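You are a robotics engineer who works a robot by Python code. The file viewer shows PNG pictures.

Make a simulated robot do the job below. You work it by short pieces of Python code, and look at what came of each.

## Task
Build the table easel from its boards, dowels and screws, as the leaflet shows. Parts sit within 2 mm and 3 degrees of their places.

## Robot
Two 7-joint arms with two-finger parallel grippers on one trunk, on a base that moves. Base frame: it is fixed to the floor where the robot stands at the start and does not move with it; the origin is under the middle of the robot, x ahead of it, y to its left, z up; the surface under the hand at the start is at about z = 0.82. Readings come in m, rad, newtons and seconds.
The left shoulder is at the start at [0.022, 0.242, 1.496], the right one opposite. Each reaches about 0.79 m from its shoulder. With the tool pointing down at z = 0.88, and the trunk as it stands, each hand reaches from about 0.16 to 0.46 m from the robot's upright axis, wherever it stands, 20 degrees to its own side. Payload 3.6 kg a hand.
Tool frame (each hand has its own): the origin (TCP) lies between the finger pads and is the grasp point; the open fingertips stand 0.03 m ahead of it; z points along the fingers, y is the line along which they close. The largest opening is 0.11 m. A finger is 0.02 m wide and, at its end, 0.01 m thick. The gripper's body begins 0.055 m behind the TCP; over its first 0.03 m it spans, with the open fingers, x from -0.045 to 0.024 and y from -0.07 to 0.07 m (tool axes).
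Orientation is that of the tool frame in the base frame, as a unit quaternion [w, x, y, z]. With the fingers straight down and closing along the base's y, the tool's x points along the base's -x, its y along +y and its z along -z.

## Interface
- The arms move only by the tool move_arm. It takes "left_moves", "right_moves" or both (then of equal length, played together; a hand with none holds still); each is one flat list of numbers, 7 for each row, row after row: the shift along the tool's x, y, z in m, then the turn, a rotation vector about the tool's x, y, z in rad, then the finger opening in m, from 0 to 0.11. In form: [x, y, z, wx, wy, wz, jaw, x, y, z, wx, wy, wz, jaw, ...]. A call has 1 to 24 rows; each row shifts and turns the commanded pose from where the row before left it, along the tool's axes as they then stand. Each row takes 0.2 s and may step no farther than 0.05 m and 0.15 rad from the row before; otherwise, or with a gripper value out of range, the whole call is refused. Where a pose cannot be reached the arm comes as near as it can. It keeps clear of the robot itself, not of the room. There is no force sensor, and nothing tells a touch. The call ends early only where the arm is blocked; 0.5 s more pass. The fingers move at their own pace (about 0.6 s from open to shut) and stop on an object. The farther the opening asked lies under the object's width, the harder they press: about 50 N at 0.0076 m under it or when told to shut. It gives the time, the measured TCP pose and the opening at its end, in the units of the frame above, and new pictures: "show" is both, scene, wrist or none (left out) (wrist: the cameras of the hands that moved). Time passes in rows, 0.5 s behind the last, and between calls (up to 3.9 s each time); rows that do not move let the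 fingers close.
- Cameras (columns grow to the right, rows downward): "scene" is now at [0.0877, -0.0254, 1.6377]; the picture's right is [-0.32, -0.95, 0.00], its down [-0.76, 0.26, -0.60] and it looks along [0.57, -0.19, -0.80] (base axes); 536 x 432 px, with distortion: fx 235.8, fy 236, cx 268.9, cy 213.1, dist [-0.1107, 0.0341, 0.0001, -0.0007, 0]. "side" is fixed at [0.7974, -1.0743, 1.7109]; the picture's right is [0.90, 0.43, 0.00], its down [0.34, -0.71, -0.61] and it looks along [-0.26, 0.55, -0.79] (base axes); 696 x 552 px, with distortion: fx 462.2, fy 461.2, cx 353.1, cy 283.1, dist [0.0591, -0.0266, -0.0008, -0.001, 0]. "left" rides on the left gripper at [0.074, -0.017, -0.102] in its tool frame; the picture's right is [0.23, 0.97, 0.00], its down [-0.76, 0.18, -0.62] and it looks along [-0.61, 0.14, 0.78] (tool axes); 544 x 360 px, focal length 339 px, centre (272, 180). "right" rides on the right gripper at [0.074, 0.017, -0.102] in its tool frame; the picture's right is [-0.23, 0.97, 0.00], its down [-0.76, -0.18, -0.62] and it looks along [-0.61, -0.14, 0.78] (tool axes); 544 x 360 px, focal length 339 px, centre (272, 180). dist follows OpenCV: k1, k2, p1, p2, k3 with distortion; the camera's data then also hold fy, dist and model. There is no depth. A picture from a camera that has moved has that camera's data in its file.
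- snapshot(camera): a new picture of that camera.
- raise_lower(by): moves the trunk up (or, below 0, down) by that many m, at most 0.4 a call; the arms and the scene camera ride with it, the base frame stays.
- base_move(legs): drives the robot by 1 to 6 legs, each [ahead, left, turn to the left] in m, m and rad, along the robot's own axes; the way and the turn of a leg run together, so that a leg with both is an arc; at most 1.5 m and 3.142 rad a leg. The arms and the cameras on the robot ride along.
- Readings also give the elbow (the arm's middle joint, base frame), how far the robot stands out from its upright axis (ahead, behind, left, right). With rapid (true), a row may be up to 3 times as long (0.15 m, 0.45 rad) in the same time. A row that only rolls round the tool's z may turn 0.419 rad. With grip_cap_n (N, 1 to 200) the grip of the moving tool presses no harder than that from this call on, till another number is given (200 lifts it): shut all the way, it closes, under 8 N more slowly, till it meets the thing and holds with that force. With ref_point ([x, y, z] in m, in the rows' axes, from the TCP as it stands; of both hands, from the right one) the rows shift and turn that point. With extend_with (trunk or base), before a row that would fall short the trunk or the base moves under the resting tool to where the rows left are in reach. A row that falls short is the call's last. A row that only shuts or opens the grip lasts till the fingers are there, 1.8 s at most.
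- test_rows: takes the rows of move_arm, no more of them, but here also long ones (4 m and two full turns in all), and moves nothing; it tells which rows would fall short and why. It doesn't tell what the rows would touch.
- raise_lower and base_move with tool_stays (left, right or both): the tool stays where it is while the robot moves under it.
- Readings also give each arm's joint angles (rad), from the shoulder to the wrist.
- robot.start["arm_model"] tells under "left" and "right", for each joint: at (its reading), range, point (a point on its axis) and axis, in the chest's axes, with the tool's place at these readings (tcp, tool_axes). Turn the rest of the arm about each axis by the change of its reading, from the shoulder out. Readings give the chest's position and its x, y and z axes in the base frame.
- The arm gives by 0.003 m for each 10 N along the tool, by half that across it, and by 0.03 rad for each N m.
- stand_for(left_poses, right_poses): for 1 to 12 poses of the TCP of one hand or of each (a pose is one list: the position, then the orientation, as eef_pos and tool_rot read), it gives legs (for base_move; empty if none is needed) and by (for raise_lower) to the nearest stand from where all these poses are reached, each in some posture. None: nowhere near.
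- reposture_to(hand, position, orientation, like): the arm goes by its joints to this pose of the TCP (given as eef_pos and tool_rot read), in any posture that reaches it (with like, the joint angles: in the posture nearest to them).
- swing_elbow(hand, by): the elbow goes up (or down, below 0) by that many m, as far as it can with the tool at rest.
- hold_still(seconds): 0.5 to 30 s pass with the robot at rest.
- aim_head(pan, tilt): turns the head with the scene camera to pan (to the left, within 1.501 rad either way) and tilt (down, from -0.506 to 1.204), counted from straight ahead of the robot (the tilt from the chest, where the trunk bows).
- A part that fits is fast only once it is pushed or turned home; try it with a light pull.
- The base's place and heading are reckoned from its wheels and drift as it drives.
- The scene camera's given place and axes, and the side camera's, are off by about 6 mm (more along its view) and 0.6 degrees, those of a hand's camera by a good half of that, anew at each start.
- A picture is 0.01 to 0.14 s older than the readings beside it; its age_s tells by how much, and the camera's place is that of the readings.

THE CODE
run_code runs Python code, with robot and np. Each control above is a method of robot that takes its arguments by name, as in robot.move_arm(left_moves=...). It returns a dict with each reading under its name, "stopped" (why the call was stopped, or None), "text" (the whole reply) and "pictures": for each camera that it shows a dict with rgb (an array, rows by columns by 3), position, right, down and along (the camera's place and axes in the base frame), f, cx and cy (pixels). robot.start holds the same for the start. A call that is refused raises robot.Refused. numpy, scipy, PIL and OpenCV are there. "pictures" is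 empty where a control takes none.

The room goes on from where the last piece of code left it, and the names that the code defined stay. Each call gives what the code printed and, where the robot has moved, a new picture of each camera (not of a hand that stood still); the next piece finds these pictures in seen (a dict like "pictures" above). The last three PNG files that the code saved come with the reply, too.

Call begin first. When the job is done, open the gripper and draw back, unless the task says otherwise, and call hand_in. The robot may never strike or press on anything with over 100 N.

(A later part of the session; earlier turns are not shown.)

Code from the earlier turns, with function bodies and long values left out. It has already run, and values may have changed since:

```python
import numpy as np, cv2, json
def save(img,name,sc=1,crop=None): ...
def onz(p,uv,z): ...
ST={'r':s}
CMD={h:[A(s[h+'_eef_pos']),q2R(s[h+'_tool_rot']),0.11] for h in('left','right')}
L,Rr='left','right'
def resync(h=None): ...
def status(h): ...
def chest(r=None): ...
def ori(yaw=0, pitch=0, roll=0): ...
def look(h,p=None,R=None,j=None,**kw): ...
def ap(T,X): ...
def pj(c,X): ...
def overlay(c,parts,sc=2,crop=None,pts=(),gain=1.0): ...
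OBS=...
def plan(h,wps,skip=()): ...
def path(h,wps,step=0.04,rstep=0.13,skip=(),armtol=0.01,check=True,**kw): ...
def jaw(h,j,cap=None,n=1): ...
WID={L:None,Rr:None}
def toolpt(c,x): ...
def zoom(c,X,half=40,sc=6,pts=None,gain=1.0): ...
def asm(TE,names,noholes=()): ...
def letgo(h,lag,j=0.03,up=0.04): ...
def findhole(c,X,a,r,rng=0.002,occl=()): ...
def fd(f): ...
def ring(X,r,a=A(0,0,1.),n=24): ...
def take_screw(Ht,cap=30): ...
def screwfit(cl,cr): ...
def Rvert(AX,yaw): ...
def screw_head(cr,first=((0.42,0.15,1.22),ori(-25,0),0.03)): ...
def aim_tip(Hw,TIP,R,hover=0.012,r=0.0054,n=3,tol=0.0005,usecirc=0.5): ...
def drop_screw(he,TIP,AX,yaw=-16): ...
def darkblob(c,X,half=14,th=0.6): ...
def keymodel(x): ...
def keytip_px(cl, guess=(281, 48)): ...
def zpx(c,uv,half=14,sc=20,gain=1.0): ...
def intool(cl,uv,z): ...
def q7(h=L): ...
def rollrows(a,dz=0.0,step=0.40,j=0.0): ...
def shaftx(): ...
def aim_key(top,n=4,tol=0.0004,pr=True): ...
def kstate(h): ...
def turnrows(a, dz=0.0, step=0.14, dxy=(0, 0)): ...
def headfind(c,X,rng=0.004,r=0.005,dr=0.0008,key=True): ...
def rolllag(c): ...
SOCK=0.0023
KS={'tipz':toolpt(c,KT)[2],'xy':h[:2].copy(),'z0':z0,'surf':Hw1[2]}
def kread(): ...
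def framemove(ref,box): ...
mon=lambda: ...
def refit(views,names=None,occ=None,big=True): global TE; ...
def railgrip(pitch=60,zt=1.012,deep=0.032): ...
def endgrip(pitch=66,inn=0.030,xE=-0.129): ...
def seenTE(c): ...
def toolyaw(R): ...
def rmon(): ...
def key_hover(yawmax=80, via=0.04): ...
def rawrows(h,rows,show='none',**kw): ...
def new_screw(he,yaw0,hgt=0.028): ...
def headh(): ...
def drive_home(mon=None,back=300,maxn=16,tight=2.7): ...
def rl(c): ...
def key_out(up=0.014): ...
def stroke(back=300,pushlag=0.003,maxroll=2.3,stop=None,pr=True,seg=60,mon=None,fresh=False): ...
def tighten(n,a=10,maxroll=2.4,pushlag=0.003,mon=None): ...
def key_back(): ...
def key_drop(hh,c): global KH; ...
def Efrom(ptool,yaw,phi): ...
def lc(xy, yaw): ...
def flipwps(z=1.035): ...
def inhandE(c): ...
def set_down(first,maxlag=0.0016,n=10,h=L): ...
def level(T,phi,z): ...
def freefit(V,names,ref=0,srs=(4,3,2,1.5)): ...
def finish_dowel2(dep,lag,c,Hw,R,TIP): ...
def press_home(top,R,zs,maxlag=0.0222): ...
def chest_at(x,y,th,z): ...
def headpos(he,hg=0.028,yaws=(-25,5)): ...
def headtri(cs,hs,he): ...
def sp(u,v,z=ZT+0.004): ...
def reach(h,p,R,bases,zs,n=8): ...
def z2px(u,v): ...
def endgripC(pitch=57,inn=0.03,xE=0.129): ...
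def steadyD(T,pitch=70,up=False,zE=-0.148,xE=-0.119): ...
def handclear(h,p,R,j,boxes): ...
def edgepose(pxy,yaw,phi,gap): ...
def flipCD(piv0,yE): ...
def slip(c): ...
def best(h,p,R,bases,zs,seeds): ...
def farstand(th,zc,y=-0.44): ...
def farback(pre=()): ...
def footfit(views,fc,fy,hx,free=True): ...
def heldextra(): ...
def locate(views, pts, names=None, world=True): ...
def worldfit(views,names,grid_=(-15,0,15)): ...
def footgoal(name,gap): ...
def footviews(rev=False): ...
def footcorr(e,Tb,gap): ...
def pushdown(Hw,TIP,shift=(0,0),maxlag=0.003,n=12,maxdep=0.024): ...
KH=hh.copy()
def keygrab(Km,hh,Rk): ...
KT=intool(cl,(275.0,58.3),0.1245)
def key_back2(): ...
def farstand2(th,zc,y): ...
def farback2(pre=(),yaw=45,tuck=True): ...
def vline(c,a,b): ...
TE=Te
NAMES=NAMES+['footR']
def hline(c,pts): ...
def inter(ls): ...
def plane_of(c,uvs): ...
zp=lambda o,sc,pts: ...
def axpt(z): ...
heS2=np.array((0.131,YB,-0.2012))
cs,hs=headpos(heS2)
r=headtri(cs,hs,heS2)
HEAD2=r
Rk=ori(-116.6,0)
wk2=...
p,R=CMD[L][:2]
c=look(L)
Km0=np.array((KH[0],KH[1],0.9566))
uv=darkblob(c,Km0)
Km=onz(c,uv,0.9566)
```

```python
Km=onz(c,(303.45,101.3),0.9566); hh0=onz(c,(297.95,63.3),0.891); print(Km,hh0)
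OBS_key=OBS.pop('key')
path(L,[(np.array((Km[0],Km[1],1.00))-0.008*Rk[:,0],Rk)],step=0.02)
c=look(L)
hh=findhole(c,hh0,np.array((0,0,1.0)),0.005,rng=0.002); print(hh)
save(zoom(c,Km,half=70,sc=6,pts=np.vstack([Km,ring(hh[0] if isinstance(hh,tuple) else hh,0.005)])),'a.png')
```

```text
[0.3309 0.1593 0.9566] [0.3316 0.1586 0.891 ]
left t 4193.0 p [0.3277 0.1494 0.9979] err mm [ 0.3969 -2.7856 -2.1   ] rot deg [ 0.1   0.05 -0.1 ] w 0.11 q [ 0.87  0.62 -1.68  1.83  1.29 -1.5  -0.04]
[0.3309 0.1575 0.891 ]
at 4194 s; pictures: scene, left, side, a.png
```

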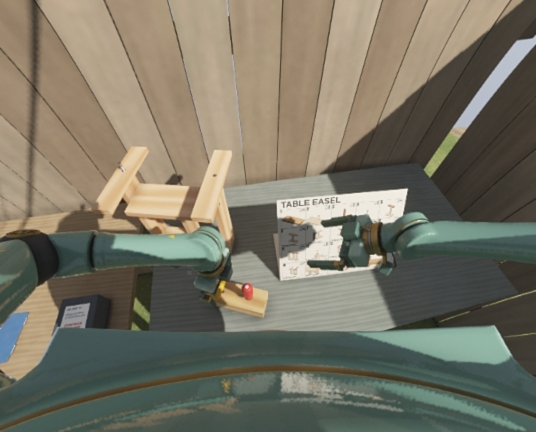

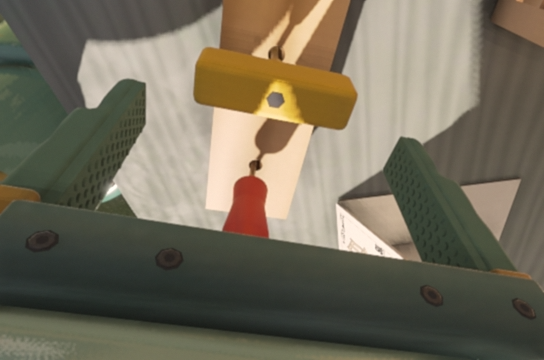

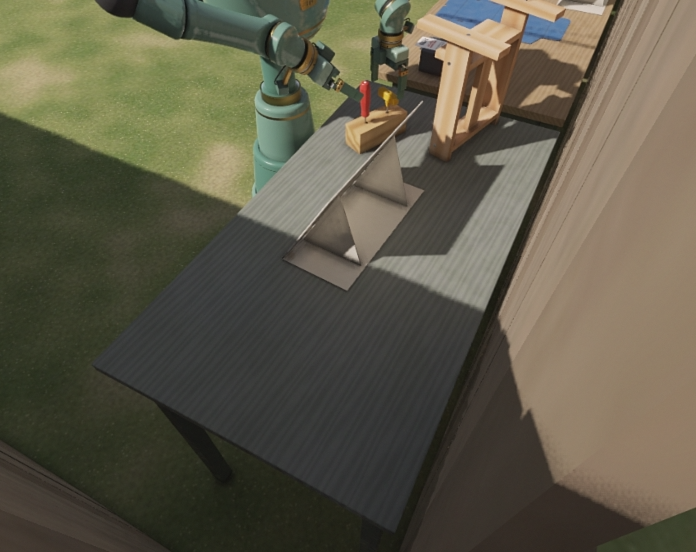

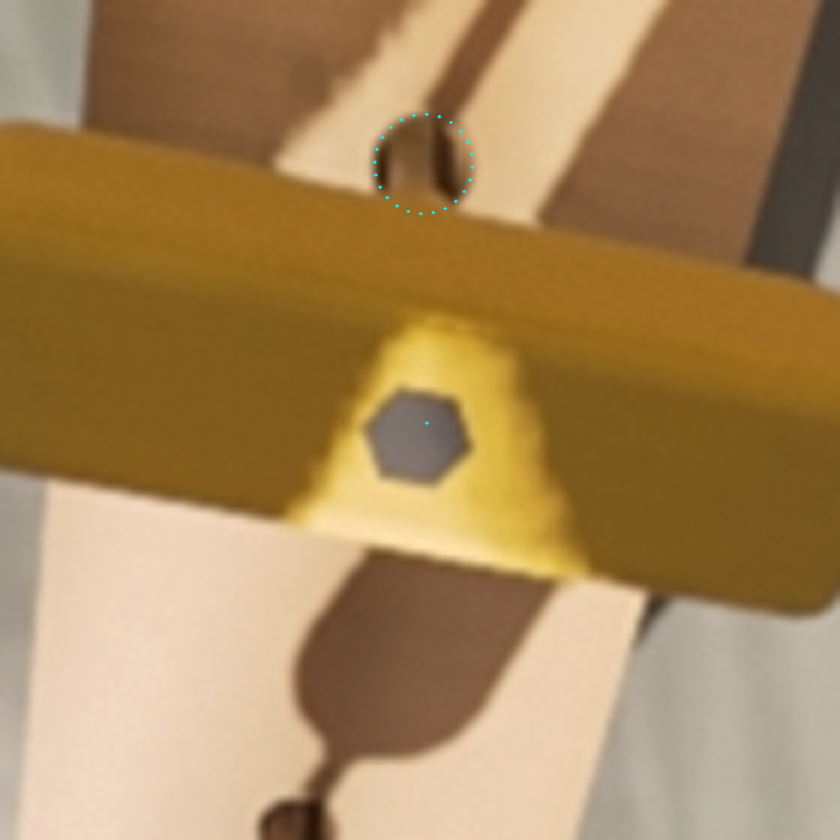

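```python
uv=pj(c,Km)[0]+np.array((-10/6,14/6)); Km=onz(c,uv,0.9566); print(Km)
hh=np.array((0.3307,0.1577,0.891))
dW=hh-KH; print(dW)
for k in ('holder','red'):
    T_,d_=OBS[k]; T_=T_.copy(); T_[:3,3]+=dW; OBS[k]=(T_,d_)
T_=OBS_key[0].copy(); T_[:3,3]+=dW; OBS_key=(T_,OBS_key[1])
KH=hh.copy()
cl=keygrab(Km,hh,Rk)
cl=look(L)
save(zpx(cl,(274,62),half=16,sc=20),'a.png')
```

```text
[0.3298 0.1584 0.9566]
[-0.0073 -0.0046  0.    ]
mark seen [ 1.3137  1.1768 -4.5   ]
0.0751
origin px 258 46 (px = origin + zoomed/20 - 0.5)
at 4201 s; pictures: scene, left, side, a.png
```

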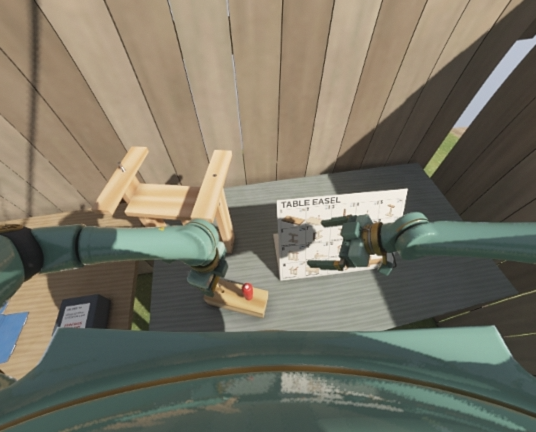

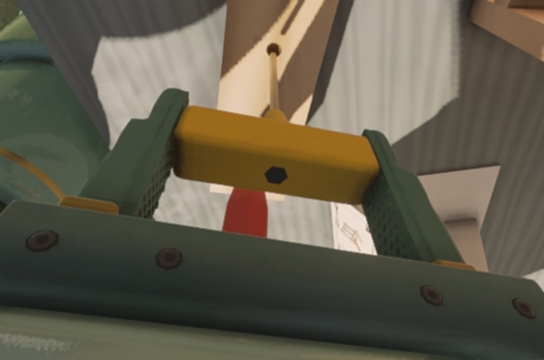

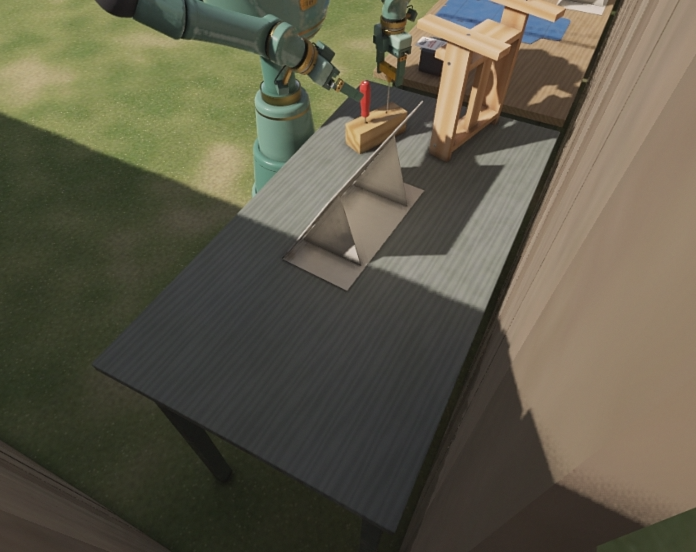

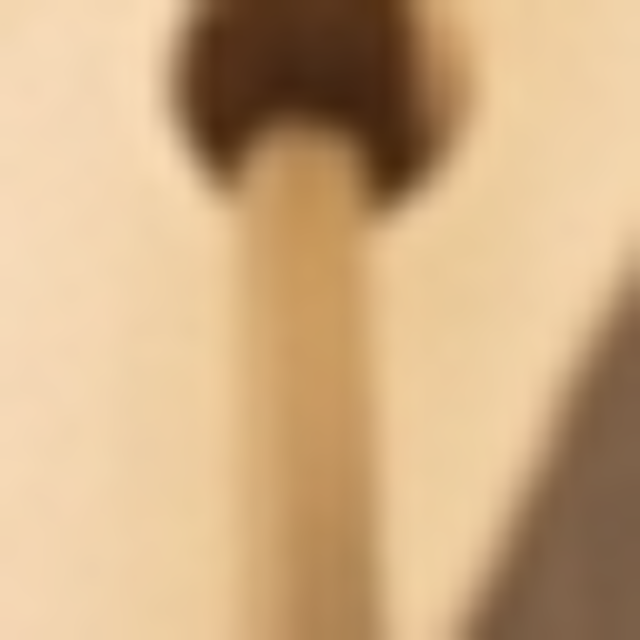

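```python
print('old KT',KT*1000)
KTn=intool(cl,(272.7,54.6),0.1245); print(KTn*1000)
print(intool(cl,darkblob(cl,toolpt(cl,np.array((0,0,-0.0045)))),-0.0045)*1000)
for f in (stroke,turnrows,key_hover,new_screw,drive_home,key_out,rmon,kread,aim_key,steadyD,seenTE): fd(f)
print({k:(np.round(v,4) if not isinstance(v,dict) else '..') for k,v in KS.items()})
```

```text
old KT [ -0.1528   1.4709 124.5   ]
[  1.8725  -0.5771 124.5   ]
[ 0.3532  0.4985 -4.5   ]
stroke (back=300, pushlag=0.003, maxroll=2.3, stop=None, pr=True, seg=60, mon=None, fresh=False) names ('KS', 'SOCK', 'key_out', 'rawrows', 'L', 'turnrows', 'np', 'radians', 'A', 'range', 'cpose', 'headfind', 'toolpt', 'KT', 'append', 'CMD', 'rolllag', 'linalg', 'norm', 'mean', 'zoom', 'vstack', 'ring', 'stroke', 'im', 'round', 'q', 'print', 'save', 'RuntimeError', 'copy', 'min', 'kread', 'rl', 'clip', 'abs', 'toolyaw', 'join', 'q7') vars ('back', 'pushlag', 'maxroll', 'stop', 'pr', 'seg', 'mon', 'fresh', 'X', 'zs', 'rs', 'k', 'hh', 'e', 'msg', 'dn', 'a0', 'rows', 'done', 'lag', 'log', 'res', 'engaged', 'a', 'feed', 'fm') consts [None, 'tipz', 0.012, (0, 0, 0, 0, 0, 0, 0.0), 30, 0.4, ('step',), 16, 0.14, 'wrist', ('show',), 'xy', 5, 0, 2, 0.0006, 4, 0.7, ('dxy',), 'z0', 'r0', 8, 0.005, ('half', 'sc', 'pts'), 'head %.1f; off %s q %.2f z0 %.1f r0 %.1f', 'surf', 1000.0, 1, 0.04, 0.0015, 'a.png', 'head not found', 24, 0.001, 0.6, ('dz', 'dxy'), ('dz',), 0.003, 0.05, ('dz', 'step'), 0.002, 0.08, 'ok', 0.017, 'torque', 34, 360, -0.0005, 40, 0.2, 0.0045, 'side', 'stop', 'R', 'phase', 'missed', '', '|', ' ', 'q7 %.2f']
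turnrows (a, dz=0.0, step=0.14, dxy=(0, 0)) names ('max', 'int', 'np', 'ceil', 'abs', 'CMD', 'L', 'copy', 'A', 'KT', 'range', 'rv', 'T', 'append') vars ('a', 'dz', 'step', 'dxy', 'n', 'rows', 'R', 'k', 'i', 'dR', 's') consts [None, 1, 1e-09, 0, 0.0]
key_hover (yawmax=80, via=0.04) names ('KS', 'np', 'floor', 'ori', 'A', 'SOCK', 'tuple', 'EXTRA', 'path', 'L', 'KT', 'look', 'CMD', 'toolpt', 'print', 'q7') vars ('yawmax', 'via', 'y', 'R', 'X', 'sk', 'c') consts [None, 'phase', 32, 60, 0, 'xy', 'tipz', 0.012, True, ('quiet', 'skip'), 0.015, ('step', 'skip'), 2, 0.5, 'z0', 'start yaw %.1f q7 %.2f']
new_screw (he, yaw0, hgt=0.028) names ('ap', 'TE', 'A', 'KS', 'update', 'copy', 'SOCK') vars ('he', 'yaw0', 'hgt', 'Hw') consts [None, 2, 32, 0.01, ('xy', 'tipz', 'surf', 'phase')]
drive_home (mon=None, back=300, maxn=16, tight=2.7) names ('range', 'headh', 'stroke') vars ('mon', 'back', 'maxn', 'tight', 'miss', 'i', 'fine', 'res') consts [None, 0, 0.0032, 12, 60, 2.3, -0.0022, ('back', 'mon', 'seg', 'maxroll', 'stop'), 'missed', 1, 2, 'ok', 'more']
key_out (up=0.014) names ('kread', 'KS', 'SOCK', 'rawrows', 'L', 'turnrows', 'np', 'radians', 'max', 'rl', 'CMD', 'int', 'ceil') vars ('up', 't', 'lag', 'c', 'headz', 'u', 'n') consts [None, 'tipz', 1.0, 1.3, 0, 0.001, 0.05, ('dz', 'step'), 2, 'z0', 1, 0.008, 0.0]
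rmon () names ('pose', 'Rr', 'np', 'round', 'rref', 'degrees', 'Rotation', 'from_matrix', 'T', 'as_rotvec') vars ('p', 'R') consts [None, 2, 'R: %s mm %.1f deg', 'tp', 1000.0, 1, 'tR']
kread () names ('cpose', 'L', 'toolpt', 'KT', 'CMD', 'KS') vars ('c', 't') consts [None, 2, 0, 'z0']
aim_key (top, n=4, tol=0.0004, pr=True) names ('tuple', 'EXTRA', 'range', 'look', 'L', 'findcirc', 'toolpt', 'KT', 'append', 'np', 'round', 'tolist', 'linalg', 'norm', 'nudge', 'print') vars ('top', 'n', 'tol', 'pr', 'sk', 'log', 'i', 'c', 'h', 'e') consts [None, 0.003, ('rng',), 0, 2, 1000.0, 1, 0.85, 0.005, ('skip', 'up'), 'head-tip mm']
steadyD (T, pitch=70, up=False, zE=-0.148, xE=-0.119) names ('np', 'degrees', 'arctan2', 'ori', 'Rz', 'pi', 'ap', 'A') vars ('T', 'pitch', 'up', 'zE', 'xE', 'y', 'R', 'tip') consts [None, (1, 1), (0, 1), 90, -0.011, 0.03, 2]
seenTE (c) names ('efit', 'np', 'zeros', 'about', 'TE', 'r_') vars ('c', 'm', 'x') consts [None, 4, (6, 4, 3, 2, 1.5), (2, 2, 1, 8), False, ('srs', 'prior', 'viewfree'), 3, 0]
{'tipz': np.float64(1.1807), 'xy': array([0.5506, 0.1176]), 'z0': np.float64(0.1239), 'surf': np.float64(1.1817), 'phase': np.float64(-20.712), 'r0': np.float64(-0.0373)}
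at 4201 s; pictures: none, as the robot has not moved
```

```python
KT=KTn
path(L,[(np.array(p),Rk) for p in [(0.305,0.185,1.04),(0.30,0.185,1.14),(0.31,0.19,1.30)]]+[(np.array((0.33,0.21,1.36)),ori(-100,0)),(np.array((0.42,0.30,1.38)),ori(-30,0))])
pe,Re=steadyD(TE,64,zE=-0.1455,xE=-0.122); print(pe,toolyaw(Re))
jaw(Rr,0.10)
plan(Rr,[(pe-0.075*Re[:,2],Re),(pe-0.04*Re[:,2],Re),(pe,Re)])
```

```text
left t 4206.1 p [0.4185 0.303  1.3805] err mm [-1.464  2.976  0.5  ] rot deg [-0.36  0.01  0.21] w 0.0751 q [ 2.01  1.15 -1.74  2.05  2.54 -2.08  1.28]
[0.523  0.1037 1.1387] 73.9427636408732
hand {'leaflet': 0.014, 'ledge': 0.007, 'upL': 0.016, 'footL': 0.01} arm {} q [ 1.48 -0.13 -2.54  0.92  0.8   0.71  0.65] True | every row is in reach
at 4207 s; pictures: scene, right, left, side
```

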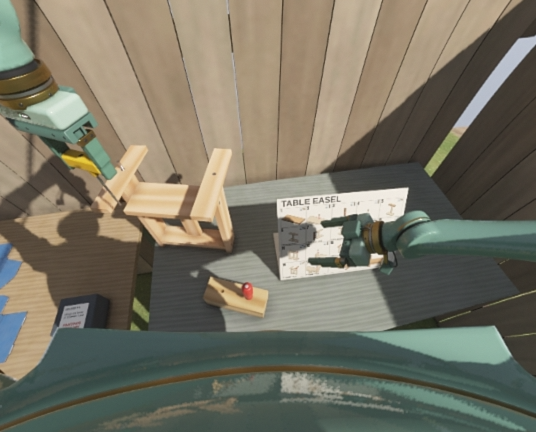

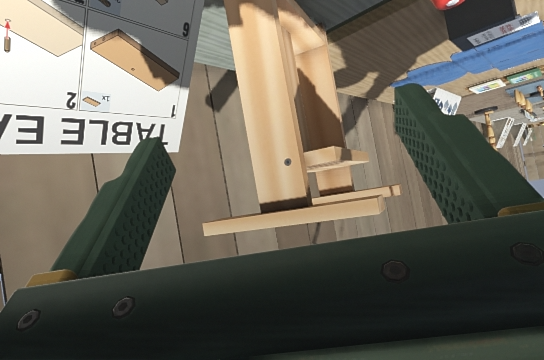

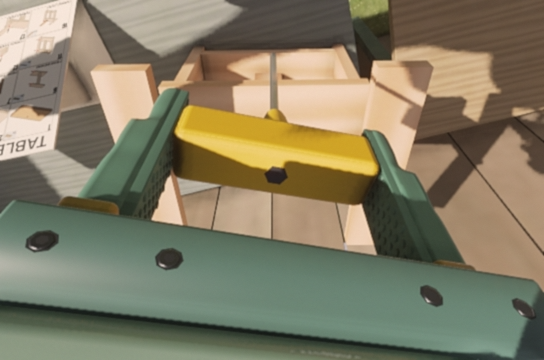

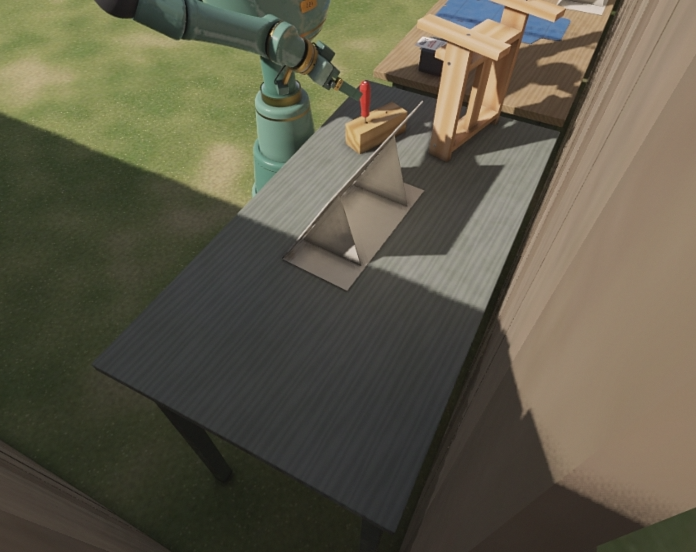

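```python
for k in ('leaflet','stand'):
    T_,d_=OBS[k]; T_=T_.copy(); T_[:3,3]+=dW; OBS[k]=(T_,d_)
w1=[(np.array((0.40,-0.05,1.20)),ori(68,58)),(pe-0.075*Re[:,2]+np.array((0,0,0.01)),Re)]
plan(Rr,w1); plan(Rr,w1+[(pe-0.04*Re[:,2],Re)]); plan(Rr,w1+[(pe-0.04*Re[:,2],Re),(pe,Re)])
```

```text
hand {'footL': 0.029} arm {} q [ 1.67  0.07 -2.55  1.26  0.86  0.71  0.52] True | every row is in reach
hand {'leaflet': 0.022, 'upL': 0.021, 'footL': 0.009} arm {} q [ 1.58 -0.03 -2.55  1.11  0.85  0.71  0.55] True | every row is in reach
hand {'leaflet': 0.01, 'ledge': 0.007, 'upL': 0.016, 'footL': 0.009} arm {} q [ 1.48 -0.13 -2.55  0.92  0.8   0.71  0.65] True | every row is in reach
at 4207 s; pictures: scene, side
```

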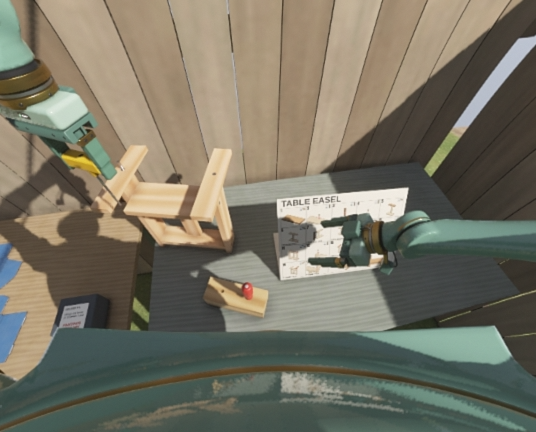

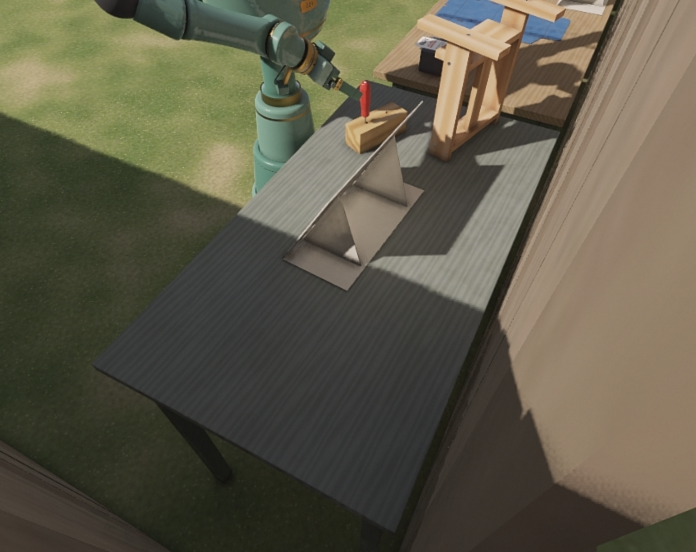

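```python
path(Rr,w1)
path(Rr,[(pe-0.07*Re[:,2],Re)],step=0.01)
cr=look(Rr)
Ts=seenTE(cr); print((Ts[:3,3]-TE[:3,3])*1000, cr['P']-CMD[Rr][0])
save(overlay(cr,asm(Ts,NAMES),sc=2),'a.png')
```

```text
right t 4208.9 p [0.5046 0.0386 1.1813] err mm [ 0.2764 -0.2625 -0.263 ] rot deg [-0.18  0.38  0.47] w 0.1001 q [ 1.61  0.14 -2.39  1.25  0.61  0.61  0.7 ]
right t 4209.9 p [0.5052 0.0441 1.1692] err mm [-0.4182  0.906  -0.1711] rot deg [-0.16  0.28  0.31] w 0.1001 q [ 1.55  0.14 -2.35  1.21  0.54  0.59  0.73]
fit n 192 med px 0.24 in 0.9 x [ 0.25  0.41 -0.17 -1.22] sd [0.21 0.24 0.06 1.79]
[ 0.2537  0.4126 -0.1672] [ 0.0003  0.0003 -0.0004]
at 4210 s; pictures: scene, right, side, a.png
```

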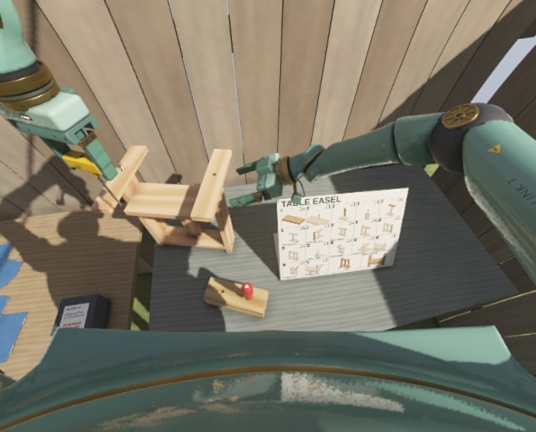

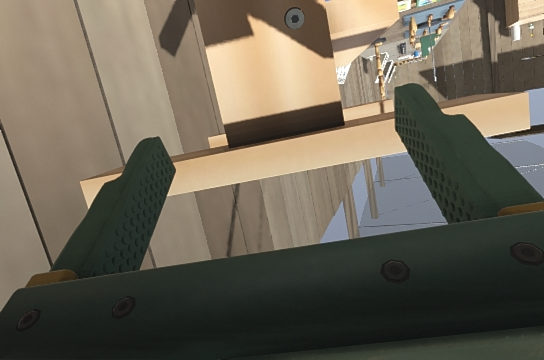

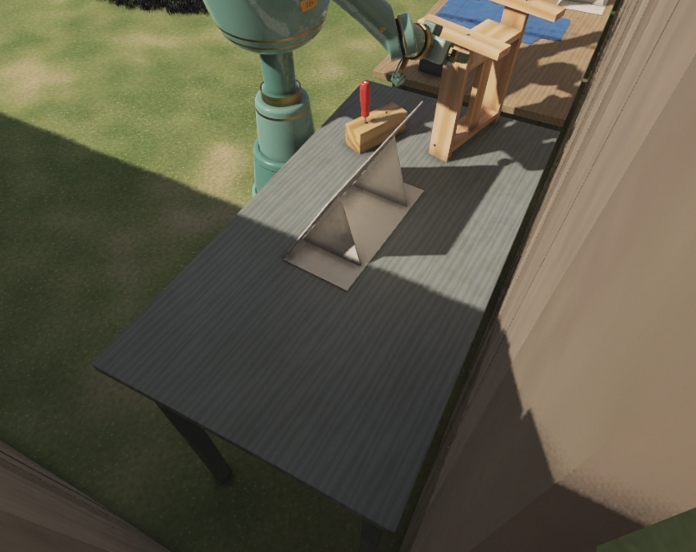

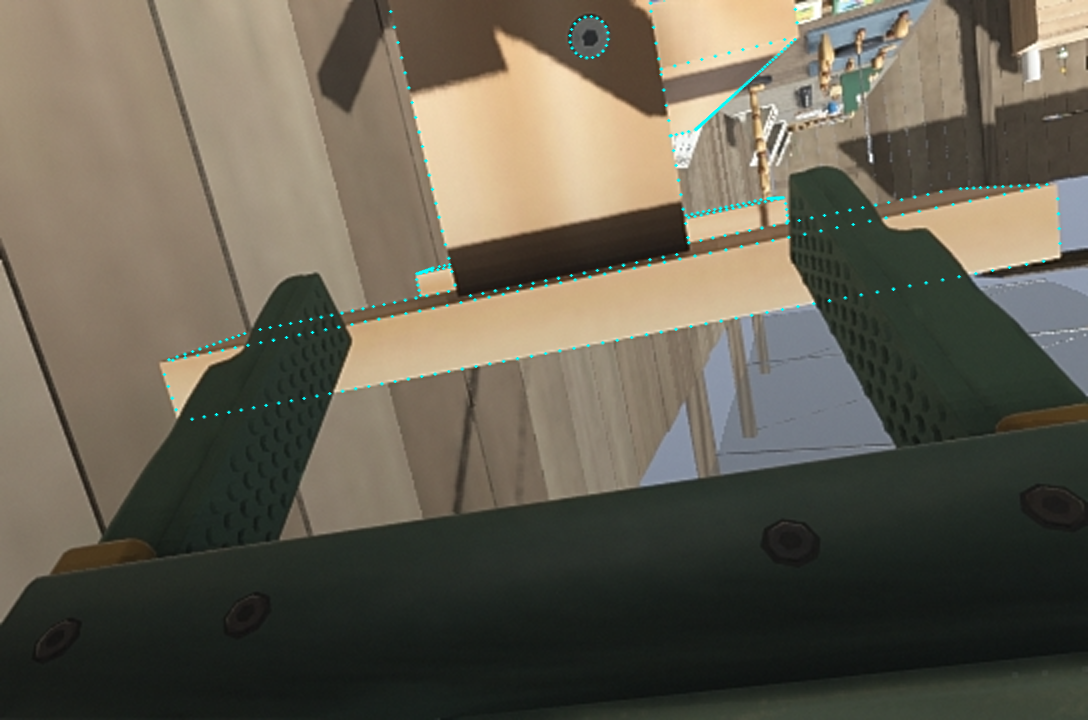

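```python
pe,Re=steadyD(Ts,64,zE=-0.1455,xE=-0.122)
path(Rr,[(pe-0.035*Re[:,2],Re)],step=0.012)
path(Rr,[(pe,Re)],step=0.008,skip=tuple(NAMES))
cr=look(Rr); print((cr['P']-pe)*1000)
jaw(Rr,0.078)
jaw(Rr,0.0,cap=200); WID[Rr]=ST['r']['right_width']; print(WID[Rr])
rref=look(Rr); status(Rr)
print(rmon())
```

```text
right t 4211.5 p [0.5151 0.0732 1.1525] err mm [ 0.7731 -0.6832 -1.3609] rot deg [-0.16  0.28  0.38] w 0.1001 q [ 1.48  0.05 -2.31  1.07  0.48  0.59  0.79]
right t 4213.5 p [0.524  0.1034 1.1385] err mm [ 0.9287 -0.7816 -0.0179] rot deg [-0.16  0.28  0.38] w 0.1001 q [ 1.4  -0.05 -2.29  0.91  0.4   0.61  0.87]
[ 0.4446 -0.4442  0.0518]
0.0676
right t 4216.2 p [0.5238 0.1033 1.1383] err mm [ 0.7145 -0.8458 -0.2179] rot deg [-0.3  -0.11  0.42] w 0.0676 q [ 1.4  -0.04 -2.29  0.91  0.4   0.6   0.86]
R: [0. 0. 0.] mm 0.0 deg
at 4216 s; pictures: scene, right, side
```

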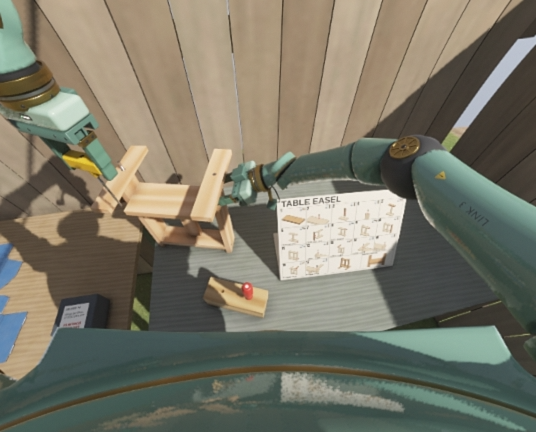

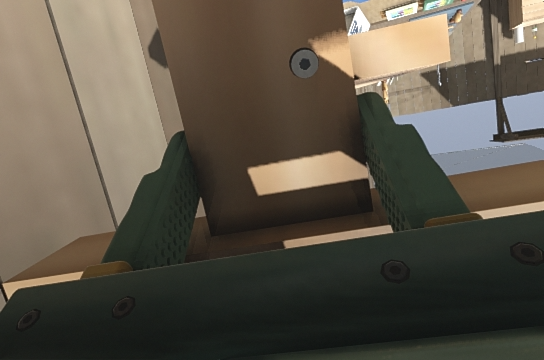

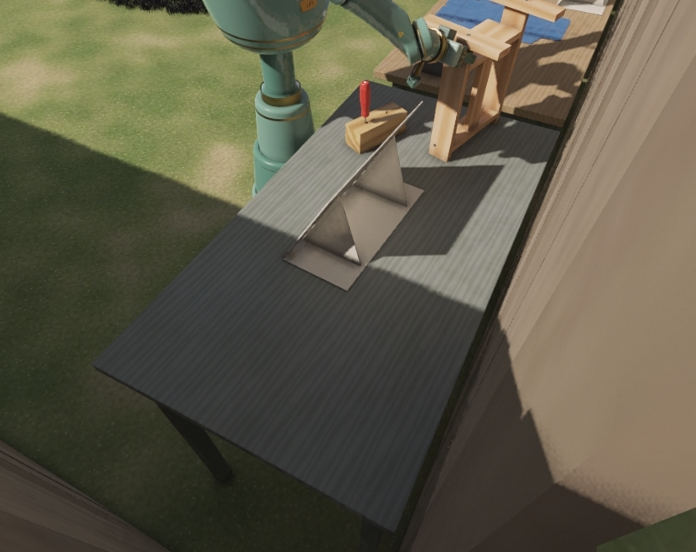

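```python
X=HEAD2+np.array((0,0,0.1245+0.04))
ws=[(X,ori(y,0)) for y in (20,80)]
plan(L,ws)
X2=HEAD2+np.array((0,0,0.1245))
plan(L,ws+[(X2,ori(y,0)) for y in (80,20,-40,-100,-160,-210)],skip=tuple(NAMES))
X3=HEAD2+np.array((0,0,0.1245-0.03))
plan(L,ws+[(X3,ori(y,0)) for y in (80,20,-40,-100,-160,-210)],skip=tuple(NAMES))
```

```text
hand {} arm {} q [ 1.98  0.73 -2.06  0.98  2.55 -1.91  2.38] True | every row is in reach
hand {} arm {} q [ 1.46  0.76 -1.11  1.03  2.16 -2.35 -2.39] True | every row is in reach
hand {} arm {} q [ 1.44  0.78 -1.19  1.05  2.12 -2.2  -2.47] True | every row is in reach
at 4216 s; pictures: scene, side
```

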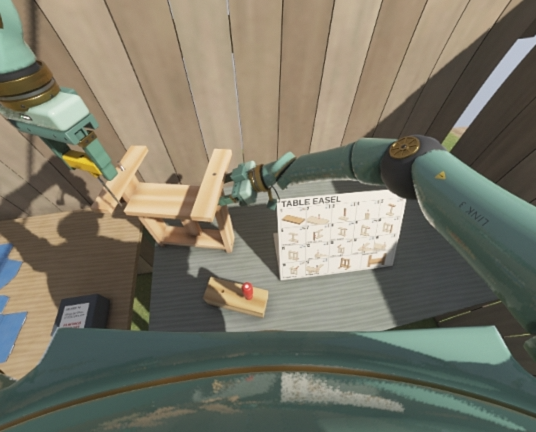

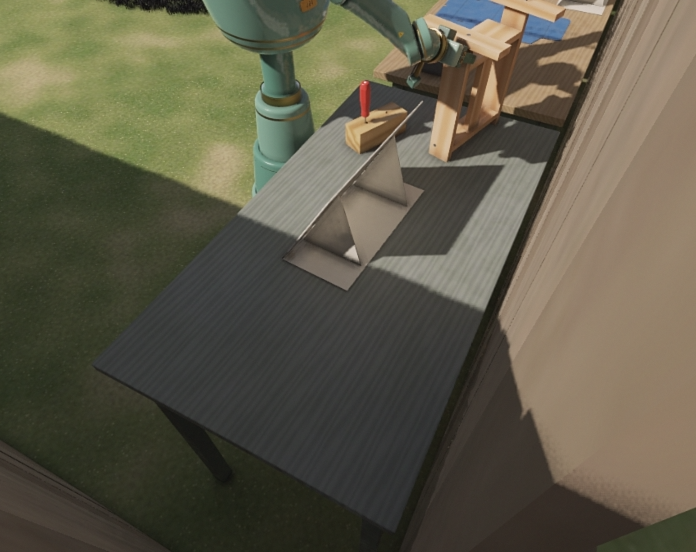

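```python
new_screw(heS2,80,0.0283)
KS['xy']=HEAD2[:2].copy()
path(L,[(X+np.array((-0.05,-0.02,0.005)),ori(25,0))],quiet=True)
key_hover(83)
c=look(L)
Xh=np.array((KS['xy'][0],KS['xy'][1],HEAD2[2]))
hh=headfind(c,Xh); print(hh,headfind.q if hasattr(headfind,'q') else '', toolpt(c,KT), SOCK, KS)
save(zoom(c,Xh,half=20,sc=16,pts=np.vstack([ring(hh,0.005),toolpt(c,KT)])),'a.png')
```

```text
start yaw 80.0 q7 2.37
[0.6154 0.3682 1.209 ] 0.1112416 [0.6163 0.3692 1.2216] 0.0023 {'tipz': np.float64(1.2067372852800522), 'xy': array([0.6162, 0.3671]), 'z0': np.float64(0.12421957022415853), 'surf': np.float64(1.1807372852800522), 'phase': 47.99, 'r0': np.float64(-0.03728920293540881)}
at 4222 s; pictures: scene, left, side, a.png
```

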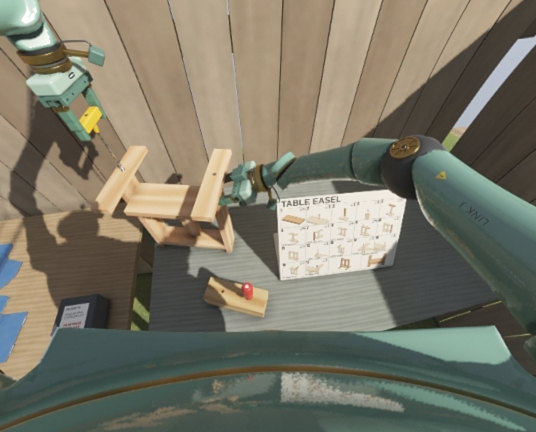

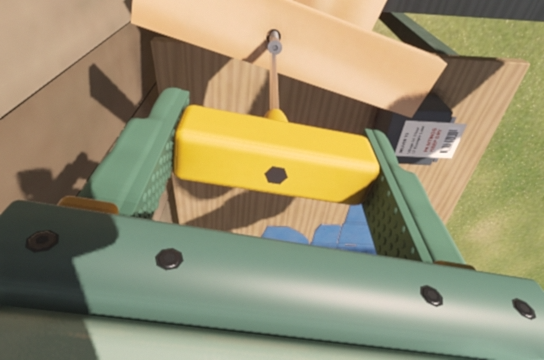

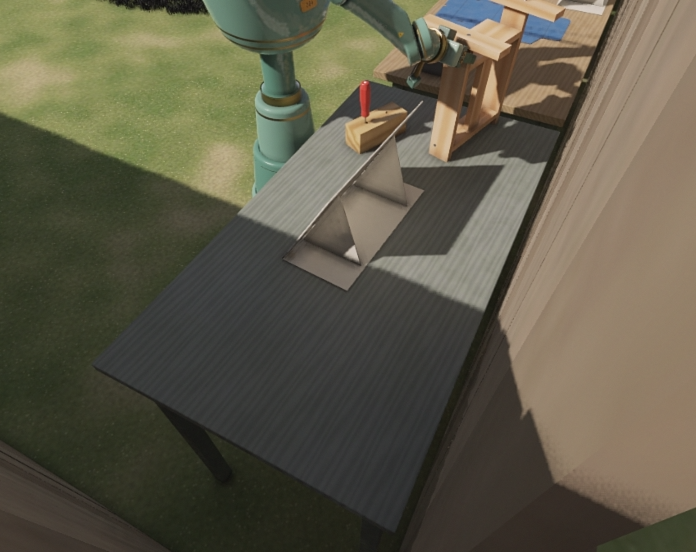

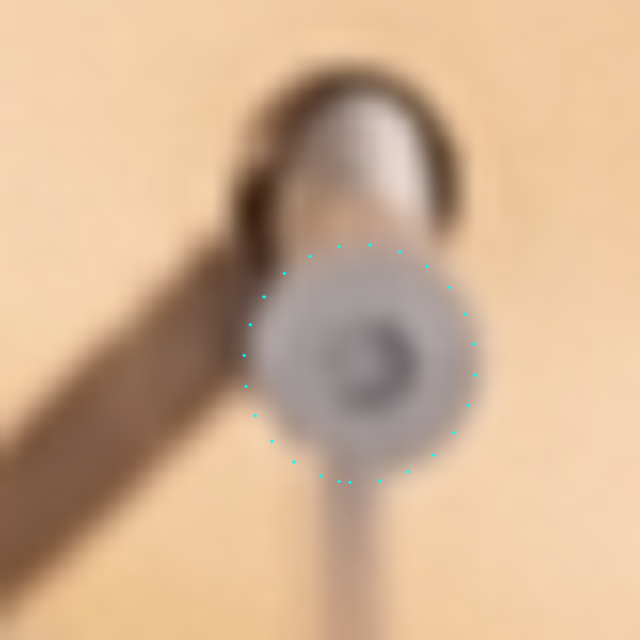

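```python
KT=intool(cl,(273.0,54.6),0.1245)
KS['xy']=hh[:2].copy()
r=stroke(back=290,fresh=True,pushlag=0.0012,seg=30,mon=rmon); print(r, headh())
```

```text
head 28.3; off [0.  0.4] q 0.11 z0 -0.5 r0 0.0 | -1.6/1.9/0.3 -1.9/1.6/0.5 -1.9/1.7/0.3 -2.4/1.2/0.2 -2.4/1.4/0.3 -3.5/0.5/0.4 -3.4/1.1/0.5 -3.7/1.2/0.5 -4.0/1.1/0.3 -4.4/1.0/0.5 | ok q7 -2.86 R: [ 0.2  0.1 -0.1] mm -0.3 deg
ok 0.026219725146613415
at 4240 s; pictures: scene, left, side
```

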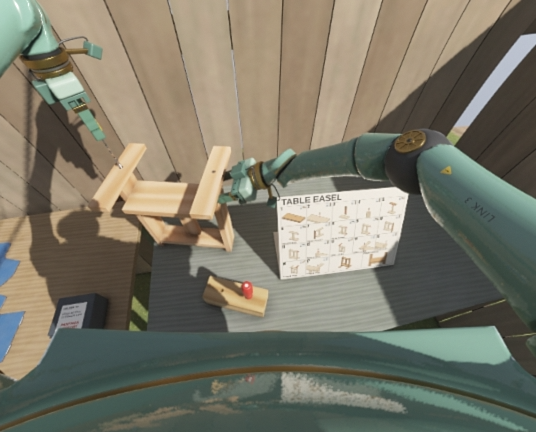

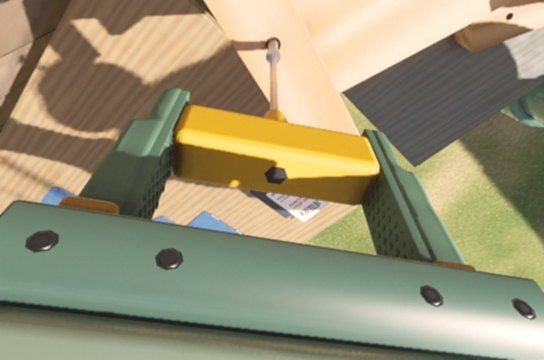

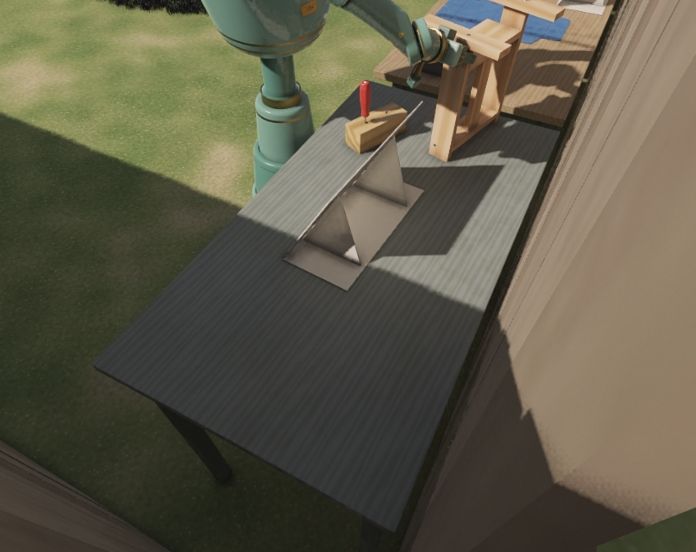

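```python
try:
    r=drive_home(mon=rmon,tight=2.9,maxn=5); print(r, headh())
except RuntimeError as ex: print('ERR',ex)
```

```text
head 26.2; off [-0.  -0.1] q 0.11 z0 -0.3 r0 -0.0 | -1.7/3.6/0.6 -1.7/3.7/0.5 -2.5/3.1/0.7 -2.3/3.7/0.4 -4.1/2.1/0.5 -4.7/2.4/0.5 | ok q7 -2.85 R: [ 0.1  0.1 -0.1] mm -0.2 deg
head 23.8; off [0.  0.4] q 0.12 z0 -1.7 r0 0.0 | -2.4/2.9/0.7 -2.2/3.4/0.6 -2.8/3.2/0.7 -2.3/4.1/0.8 -3.7/2.7/0.7 -4.6/2.5/0.7 | ok q7 -2.85 R: [-0.1  0.  -0.2] mm -0.3 deg
head 21.6; off [0.5 0.2] q 0.12 z0 -0.7 r0 0.1 | -2.6/2.7/0.7 -1.8/3.9/0.6 -2.8/3.0/0.6 -4.2/2.2/0.8 -3.6/3.5/0.9 -4.1/3.4/0.8 | ok q7 -2.81 R: [ 0.1 -0.  -0.1] mm -0.2 deg
head 19.8; off [-0.3  0.5] q 0.12 z0 -2.0 r0 0.1 | -2.1/3.2/0.7 -3.1/2.4/0.7 -3.3/3.0/0.8 -3.9/2.8/0.6 -4.7/2.6/0.8 -4.1/3.9/0.9 | ok q7 -2.79 R: [-0.1  0.  -0.2] mm -0.2 deg
head 18.0; off [-0.3 -0.3] q 0.13 z0 -2.8 r0 0.0 | -2.9/2.4/0.8 -4.3/1.6/0.6 -3.9/3.0/0.5 -3.3/4.1/0.6 -4.6/2.9/0.6 -5.4/2.6/0.6 | ok q7 -2.77 R: [-0.  -0.1 -0.2] mm -0.3 deg
more 0.014919942525415397
at 4328 s; pictures: scene, left, side
```

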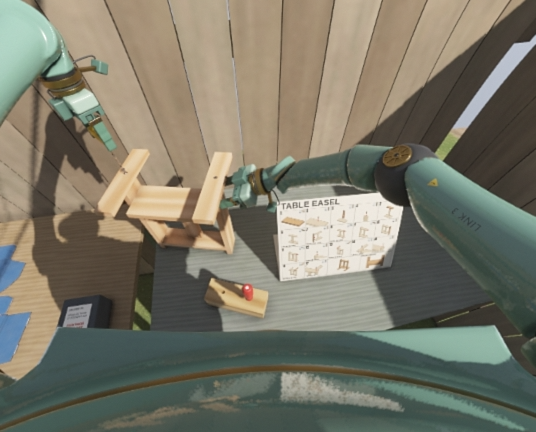

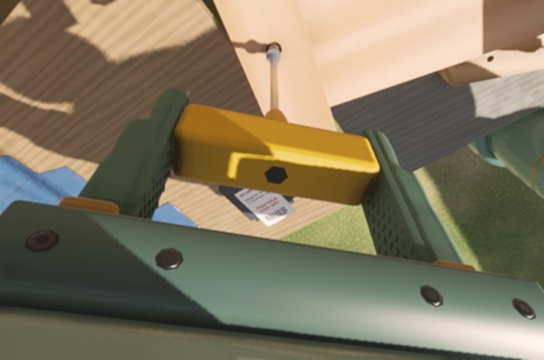

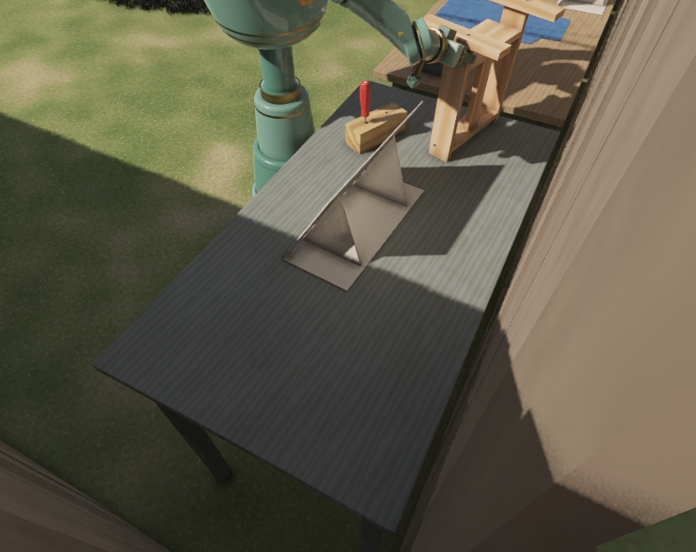

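```python
try:
    r=drive_home(mon=rmon,tight=2.9,maxn=4); print(r, headh())
except RuntimeError as ex: print('ERR',ex)
print(chest()[0]); status(L); status(Rr)
```

```text
head 14.9; off [-0.6  0.9] q 0.13 z0 -2.4 r0 0.1 | -1.8/3.5/1.1 -2.0/3.4/1.2 -3.1/2.6/1.3 -2.8/3.6/0.8 -3.3/3.4/0.9 -4.0/3.0/1.1 | ok q7 -2.72 R: [-0.1  0.  -0.2] mm -0.2 deg
head 13.2; off [ 0.2 -0.5] q 0.14 z0 -3.4 r0 0.1 | -2.0/3.3/1.1 -3.9/1.6/1.2 -3.9/2.7/1.0 -4.4/2.7/1.2 -5.2/2.5/1.3 -5.0/3.5/1.3 | ok q7 -2.68 R: [-1.3  0.9 -0.6] mm -0.5 deg
head 10.5; off [-0.3 -0.2] q 0.15 z0 -2.8 r0 0.1 | -3.3/2.0/1.3 -2.6/3.4/1.5 -2.2/4.1/1.2 -3.2/3.2/1.2 -3.8/3.0/1.2 -5.0/2.3/1.6 | ok q7 -2.66 R: [-0.5 -0.  -1.2] mm -0.3 deg
head 7.8; off [-0.  -0.3] q 0.15 z0 -2.9 r0 -0.0 | -2.2/3.1/1.4 -2.4/3.2/1.7 -3.2/2.8/1.6 -3.4/3.1/1.7 -5.1/1.9/1.8 -4.5/3.5/1.8 | ok q7 -2.61 R: [-0.6  0.1 -1.2] mm -0.5 deg
more 0.005687837797288209
[0.0067 0.0703 1.4663]
left t 4408.0 p [0.6157 0.3687 1.3086] err mm [2.9033 0.4463 6.3531] rot deg [-0.2  -0.16  1.77] w 0.075 q [ 1.43  0.79 -1.15  1.06  2.12 -2.24 -2.61]
right t 4408.0 p [0.5232 0.1034 1.1371] err mm [ 0.1234 -0.743  -1.4179] rot deg [-0.27 -0.18 -0.1 ] w 0.0676 q [ 1.4  -0.04 -2.27  0.93  0.39  0.58  0.87]
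at 4408 s; pictures: scene, left, side
```

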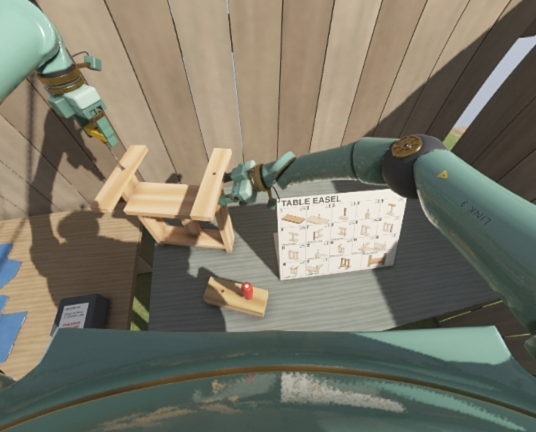

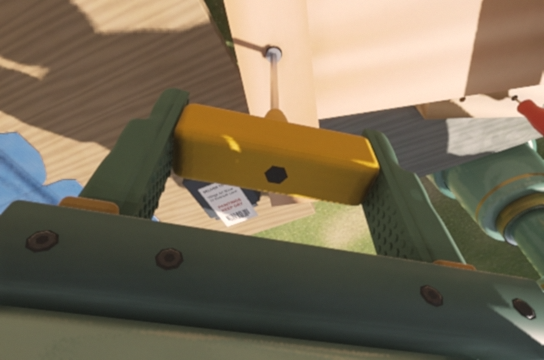

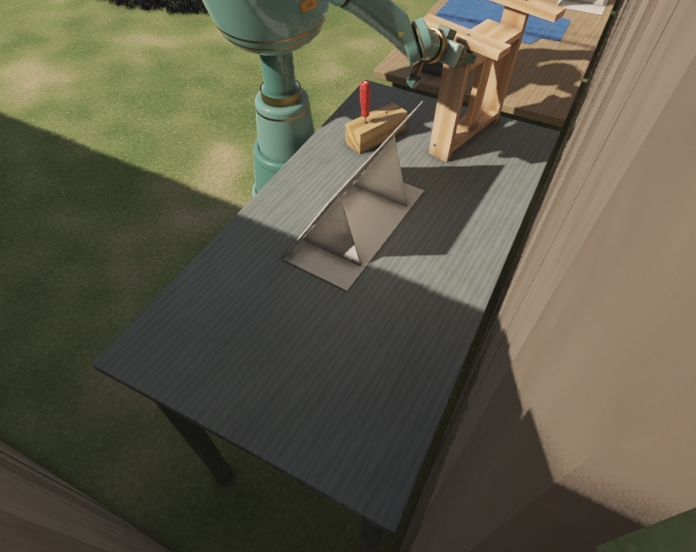

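```python
try:
    r=drive_home(mon=rmon,tight=2.9,maxn=4); print(r, headh())
except RuntimeError as ex: print('ERR',ex)
c=look(L); Hw=ap(TE,heS2)
save(zoom(c,Hw,half=20,sc=16),'a.png')
```

```text
head 5.7; off [-0.3  0.4] q 0.16 z0 -3.5 r0 -0.0 | -2.7/2.6/1.1 -2.4/3.3/1.0 -4.0/2.1/1.1 -4.1/2.9/1.0 -4.8/2.7/1.1 -4.6/3.5/1.2 | ok q7 -2.60 R: [-0.1  1.4 -1.1] mm -0.4 deg
head 3.3; off [-0.3  0.1] q 0.13 z0 -2.9 r0 0.1 | -1.6/3.7/0.2 -4.1/1.2/1.5 -3.7/2.8/1.8 -4.2/2.9/2.0 -5.3/2.4/1.8 -5.3/3.1/1.7 | ok q7 -2.54 R: [-0.6  0.  -1.4] mm -0.5 deg
head 0.4; off [-0.2  0. ] q 0.10 z0 -3.7 r0 0.1 | -2.0/3.3/1.3 -2.1/3.2/1.4 -2.3/3.0/2.3 -2.4/3.0/3.2 | torque q7 1.68 R: [-1.5  0.6 -0.6] mm -0.9 deg
torque 0.00026669560238956613
at 4459 s; pictures: scene, left, side, a.png
```

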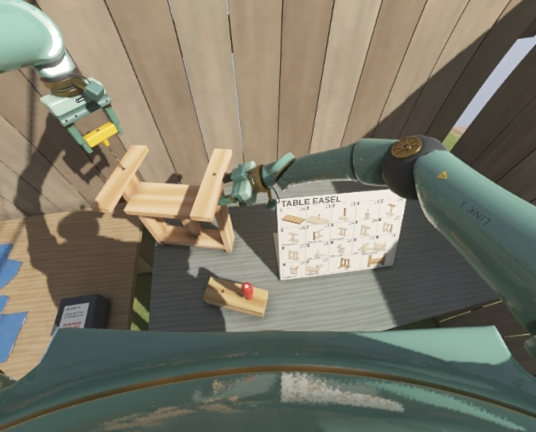

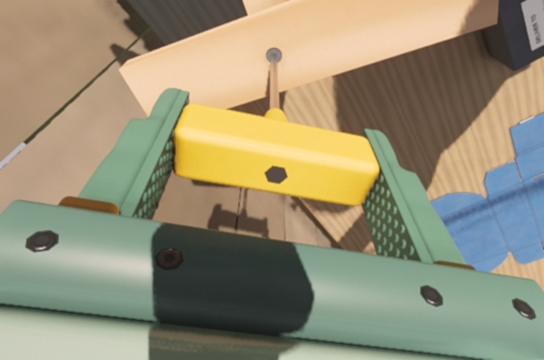

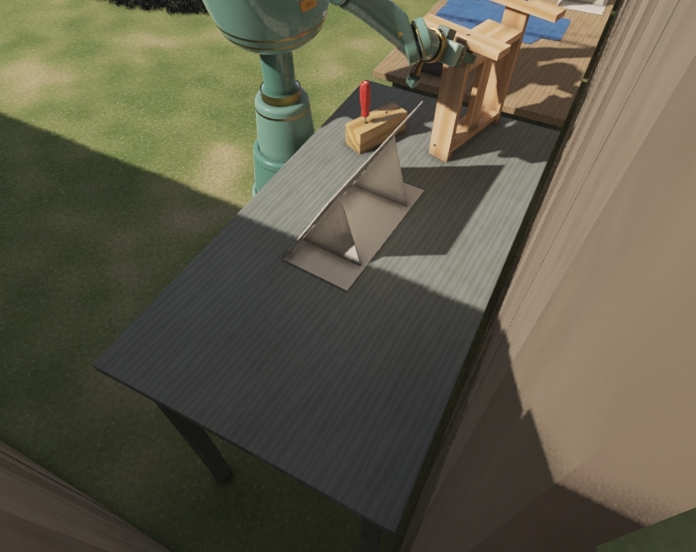

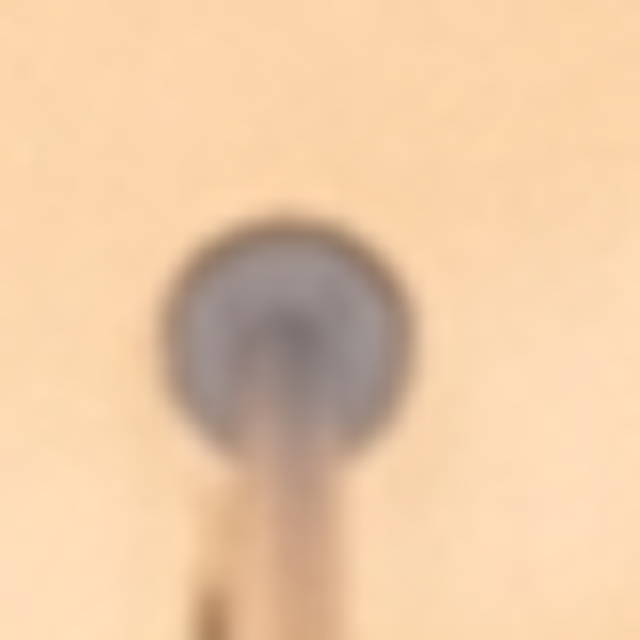

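```python
rawrows(L,turnrows(np.radians(3),step=0.03),show='wrist')
t,lag,c=kread(); print(headh(),lag,rl(c),rmon())
rawrows(L,turnrows(np.radians(-4),step=0.05)); key_out(0.05); resync(L)
c=look(L); status(L)
save(zoom(c,Hw,half=20,sc=16),'a.png')
```

```text
0.00026669560238956613 0.0034591678984232654 3.6069768760881327 R: [-1.5  0.7 -0.6] mm -0.9 deg
left t 4463.3 p [0.6184 0.3693 1.357 ] err mm [-0.12   -0.6896  1.7   ] rot deg [0. 0. 0.] w 0.075 q [ 1.9   0.76 -1.92  1.    2.46 -1.93  1.72]
at 4463 s; pictures: scene, left, side, a.png
```

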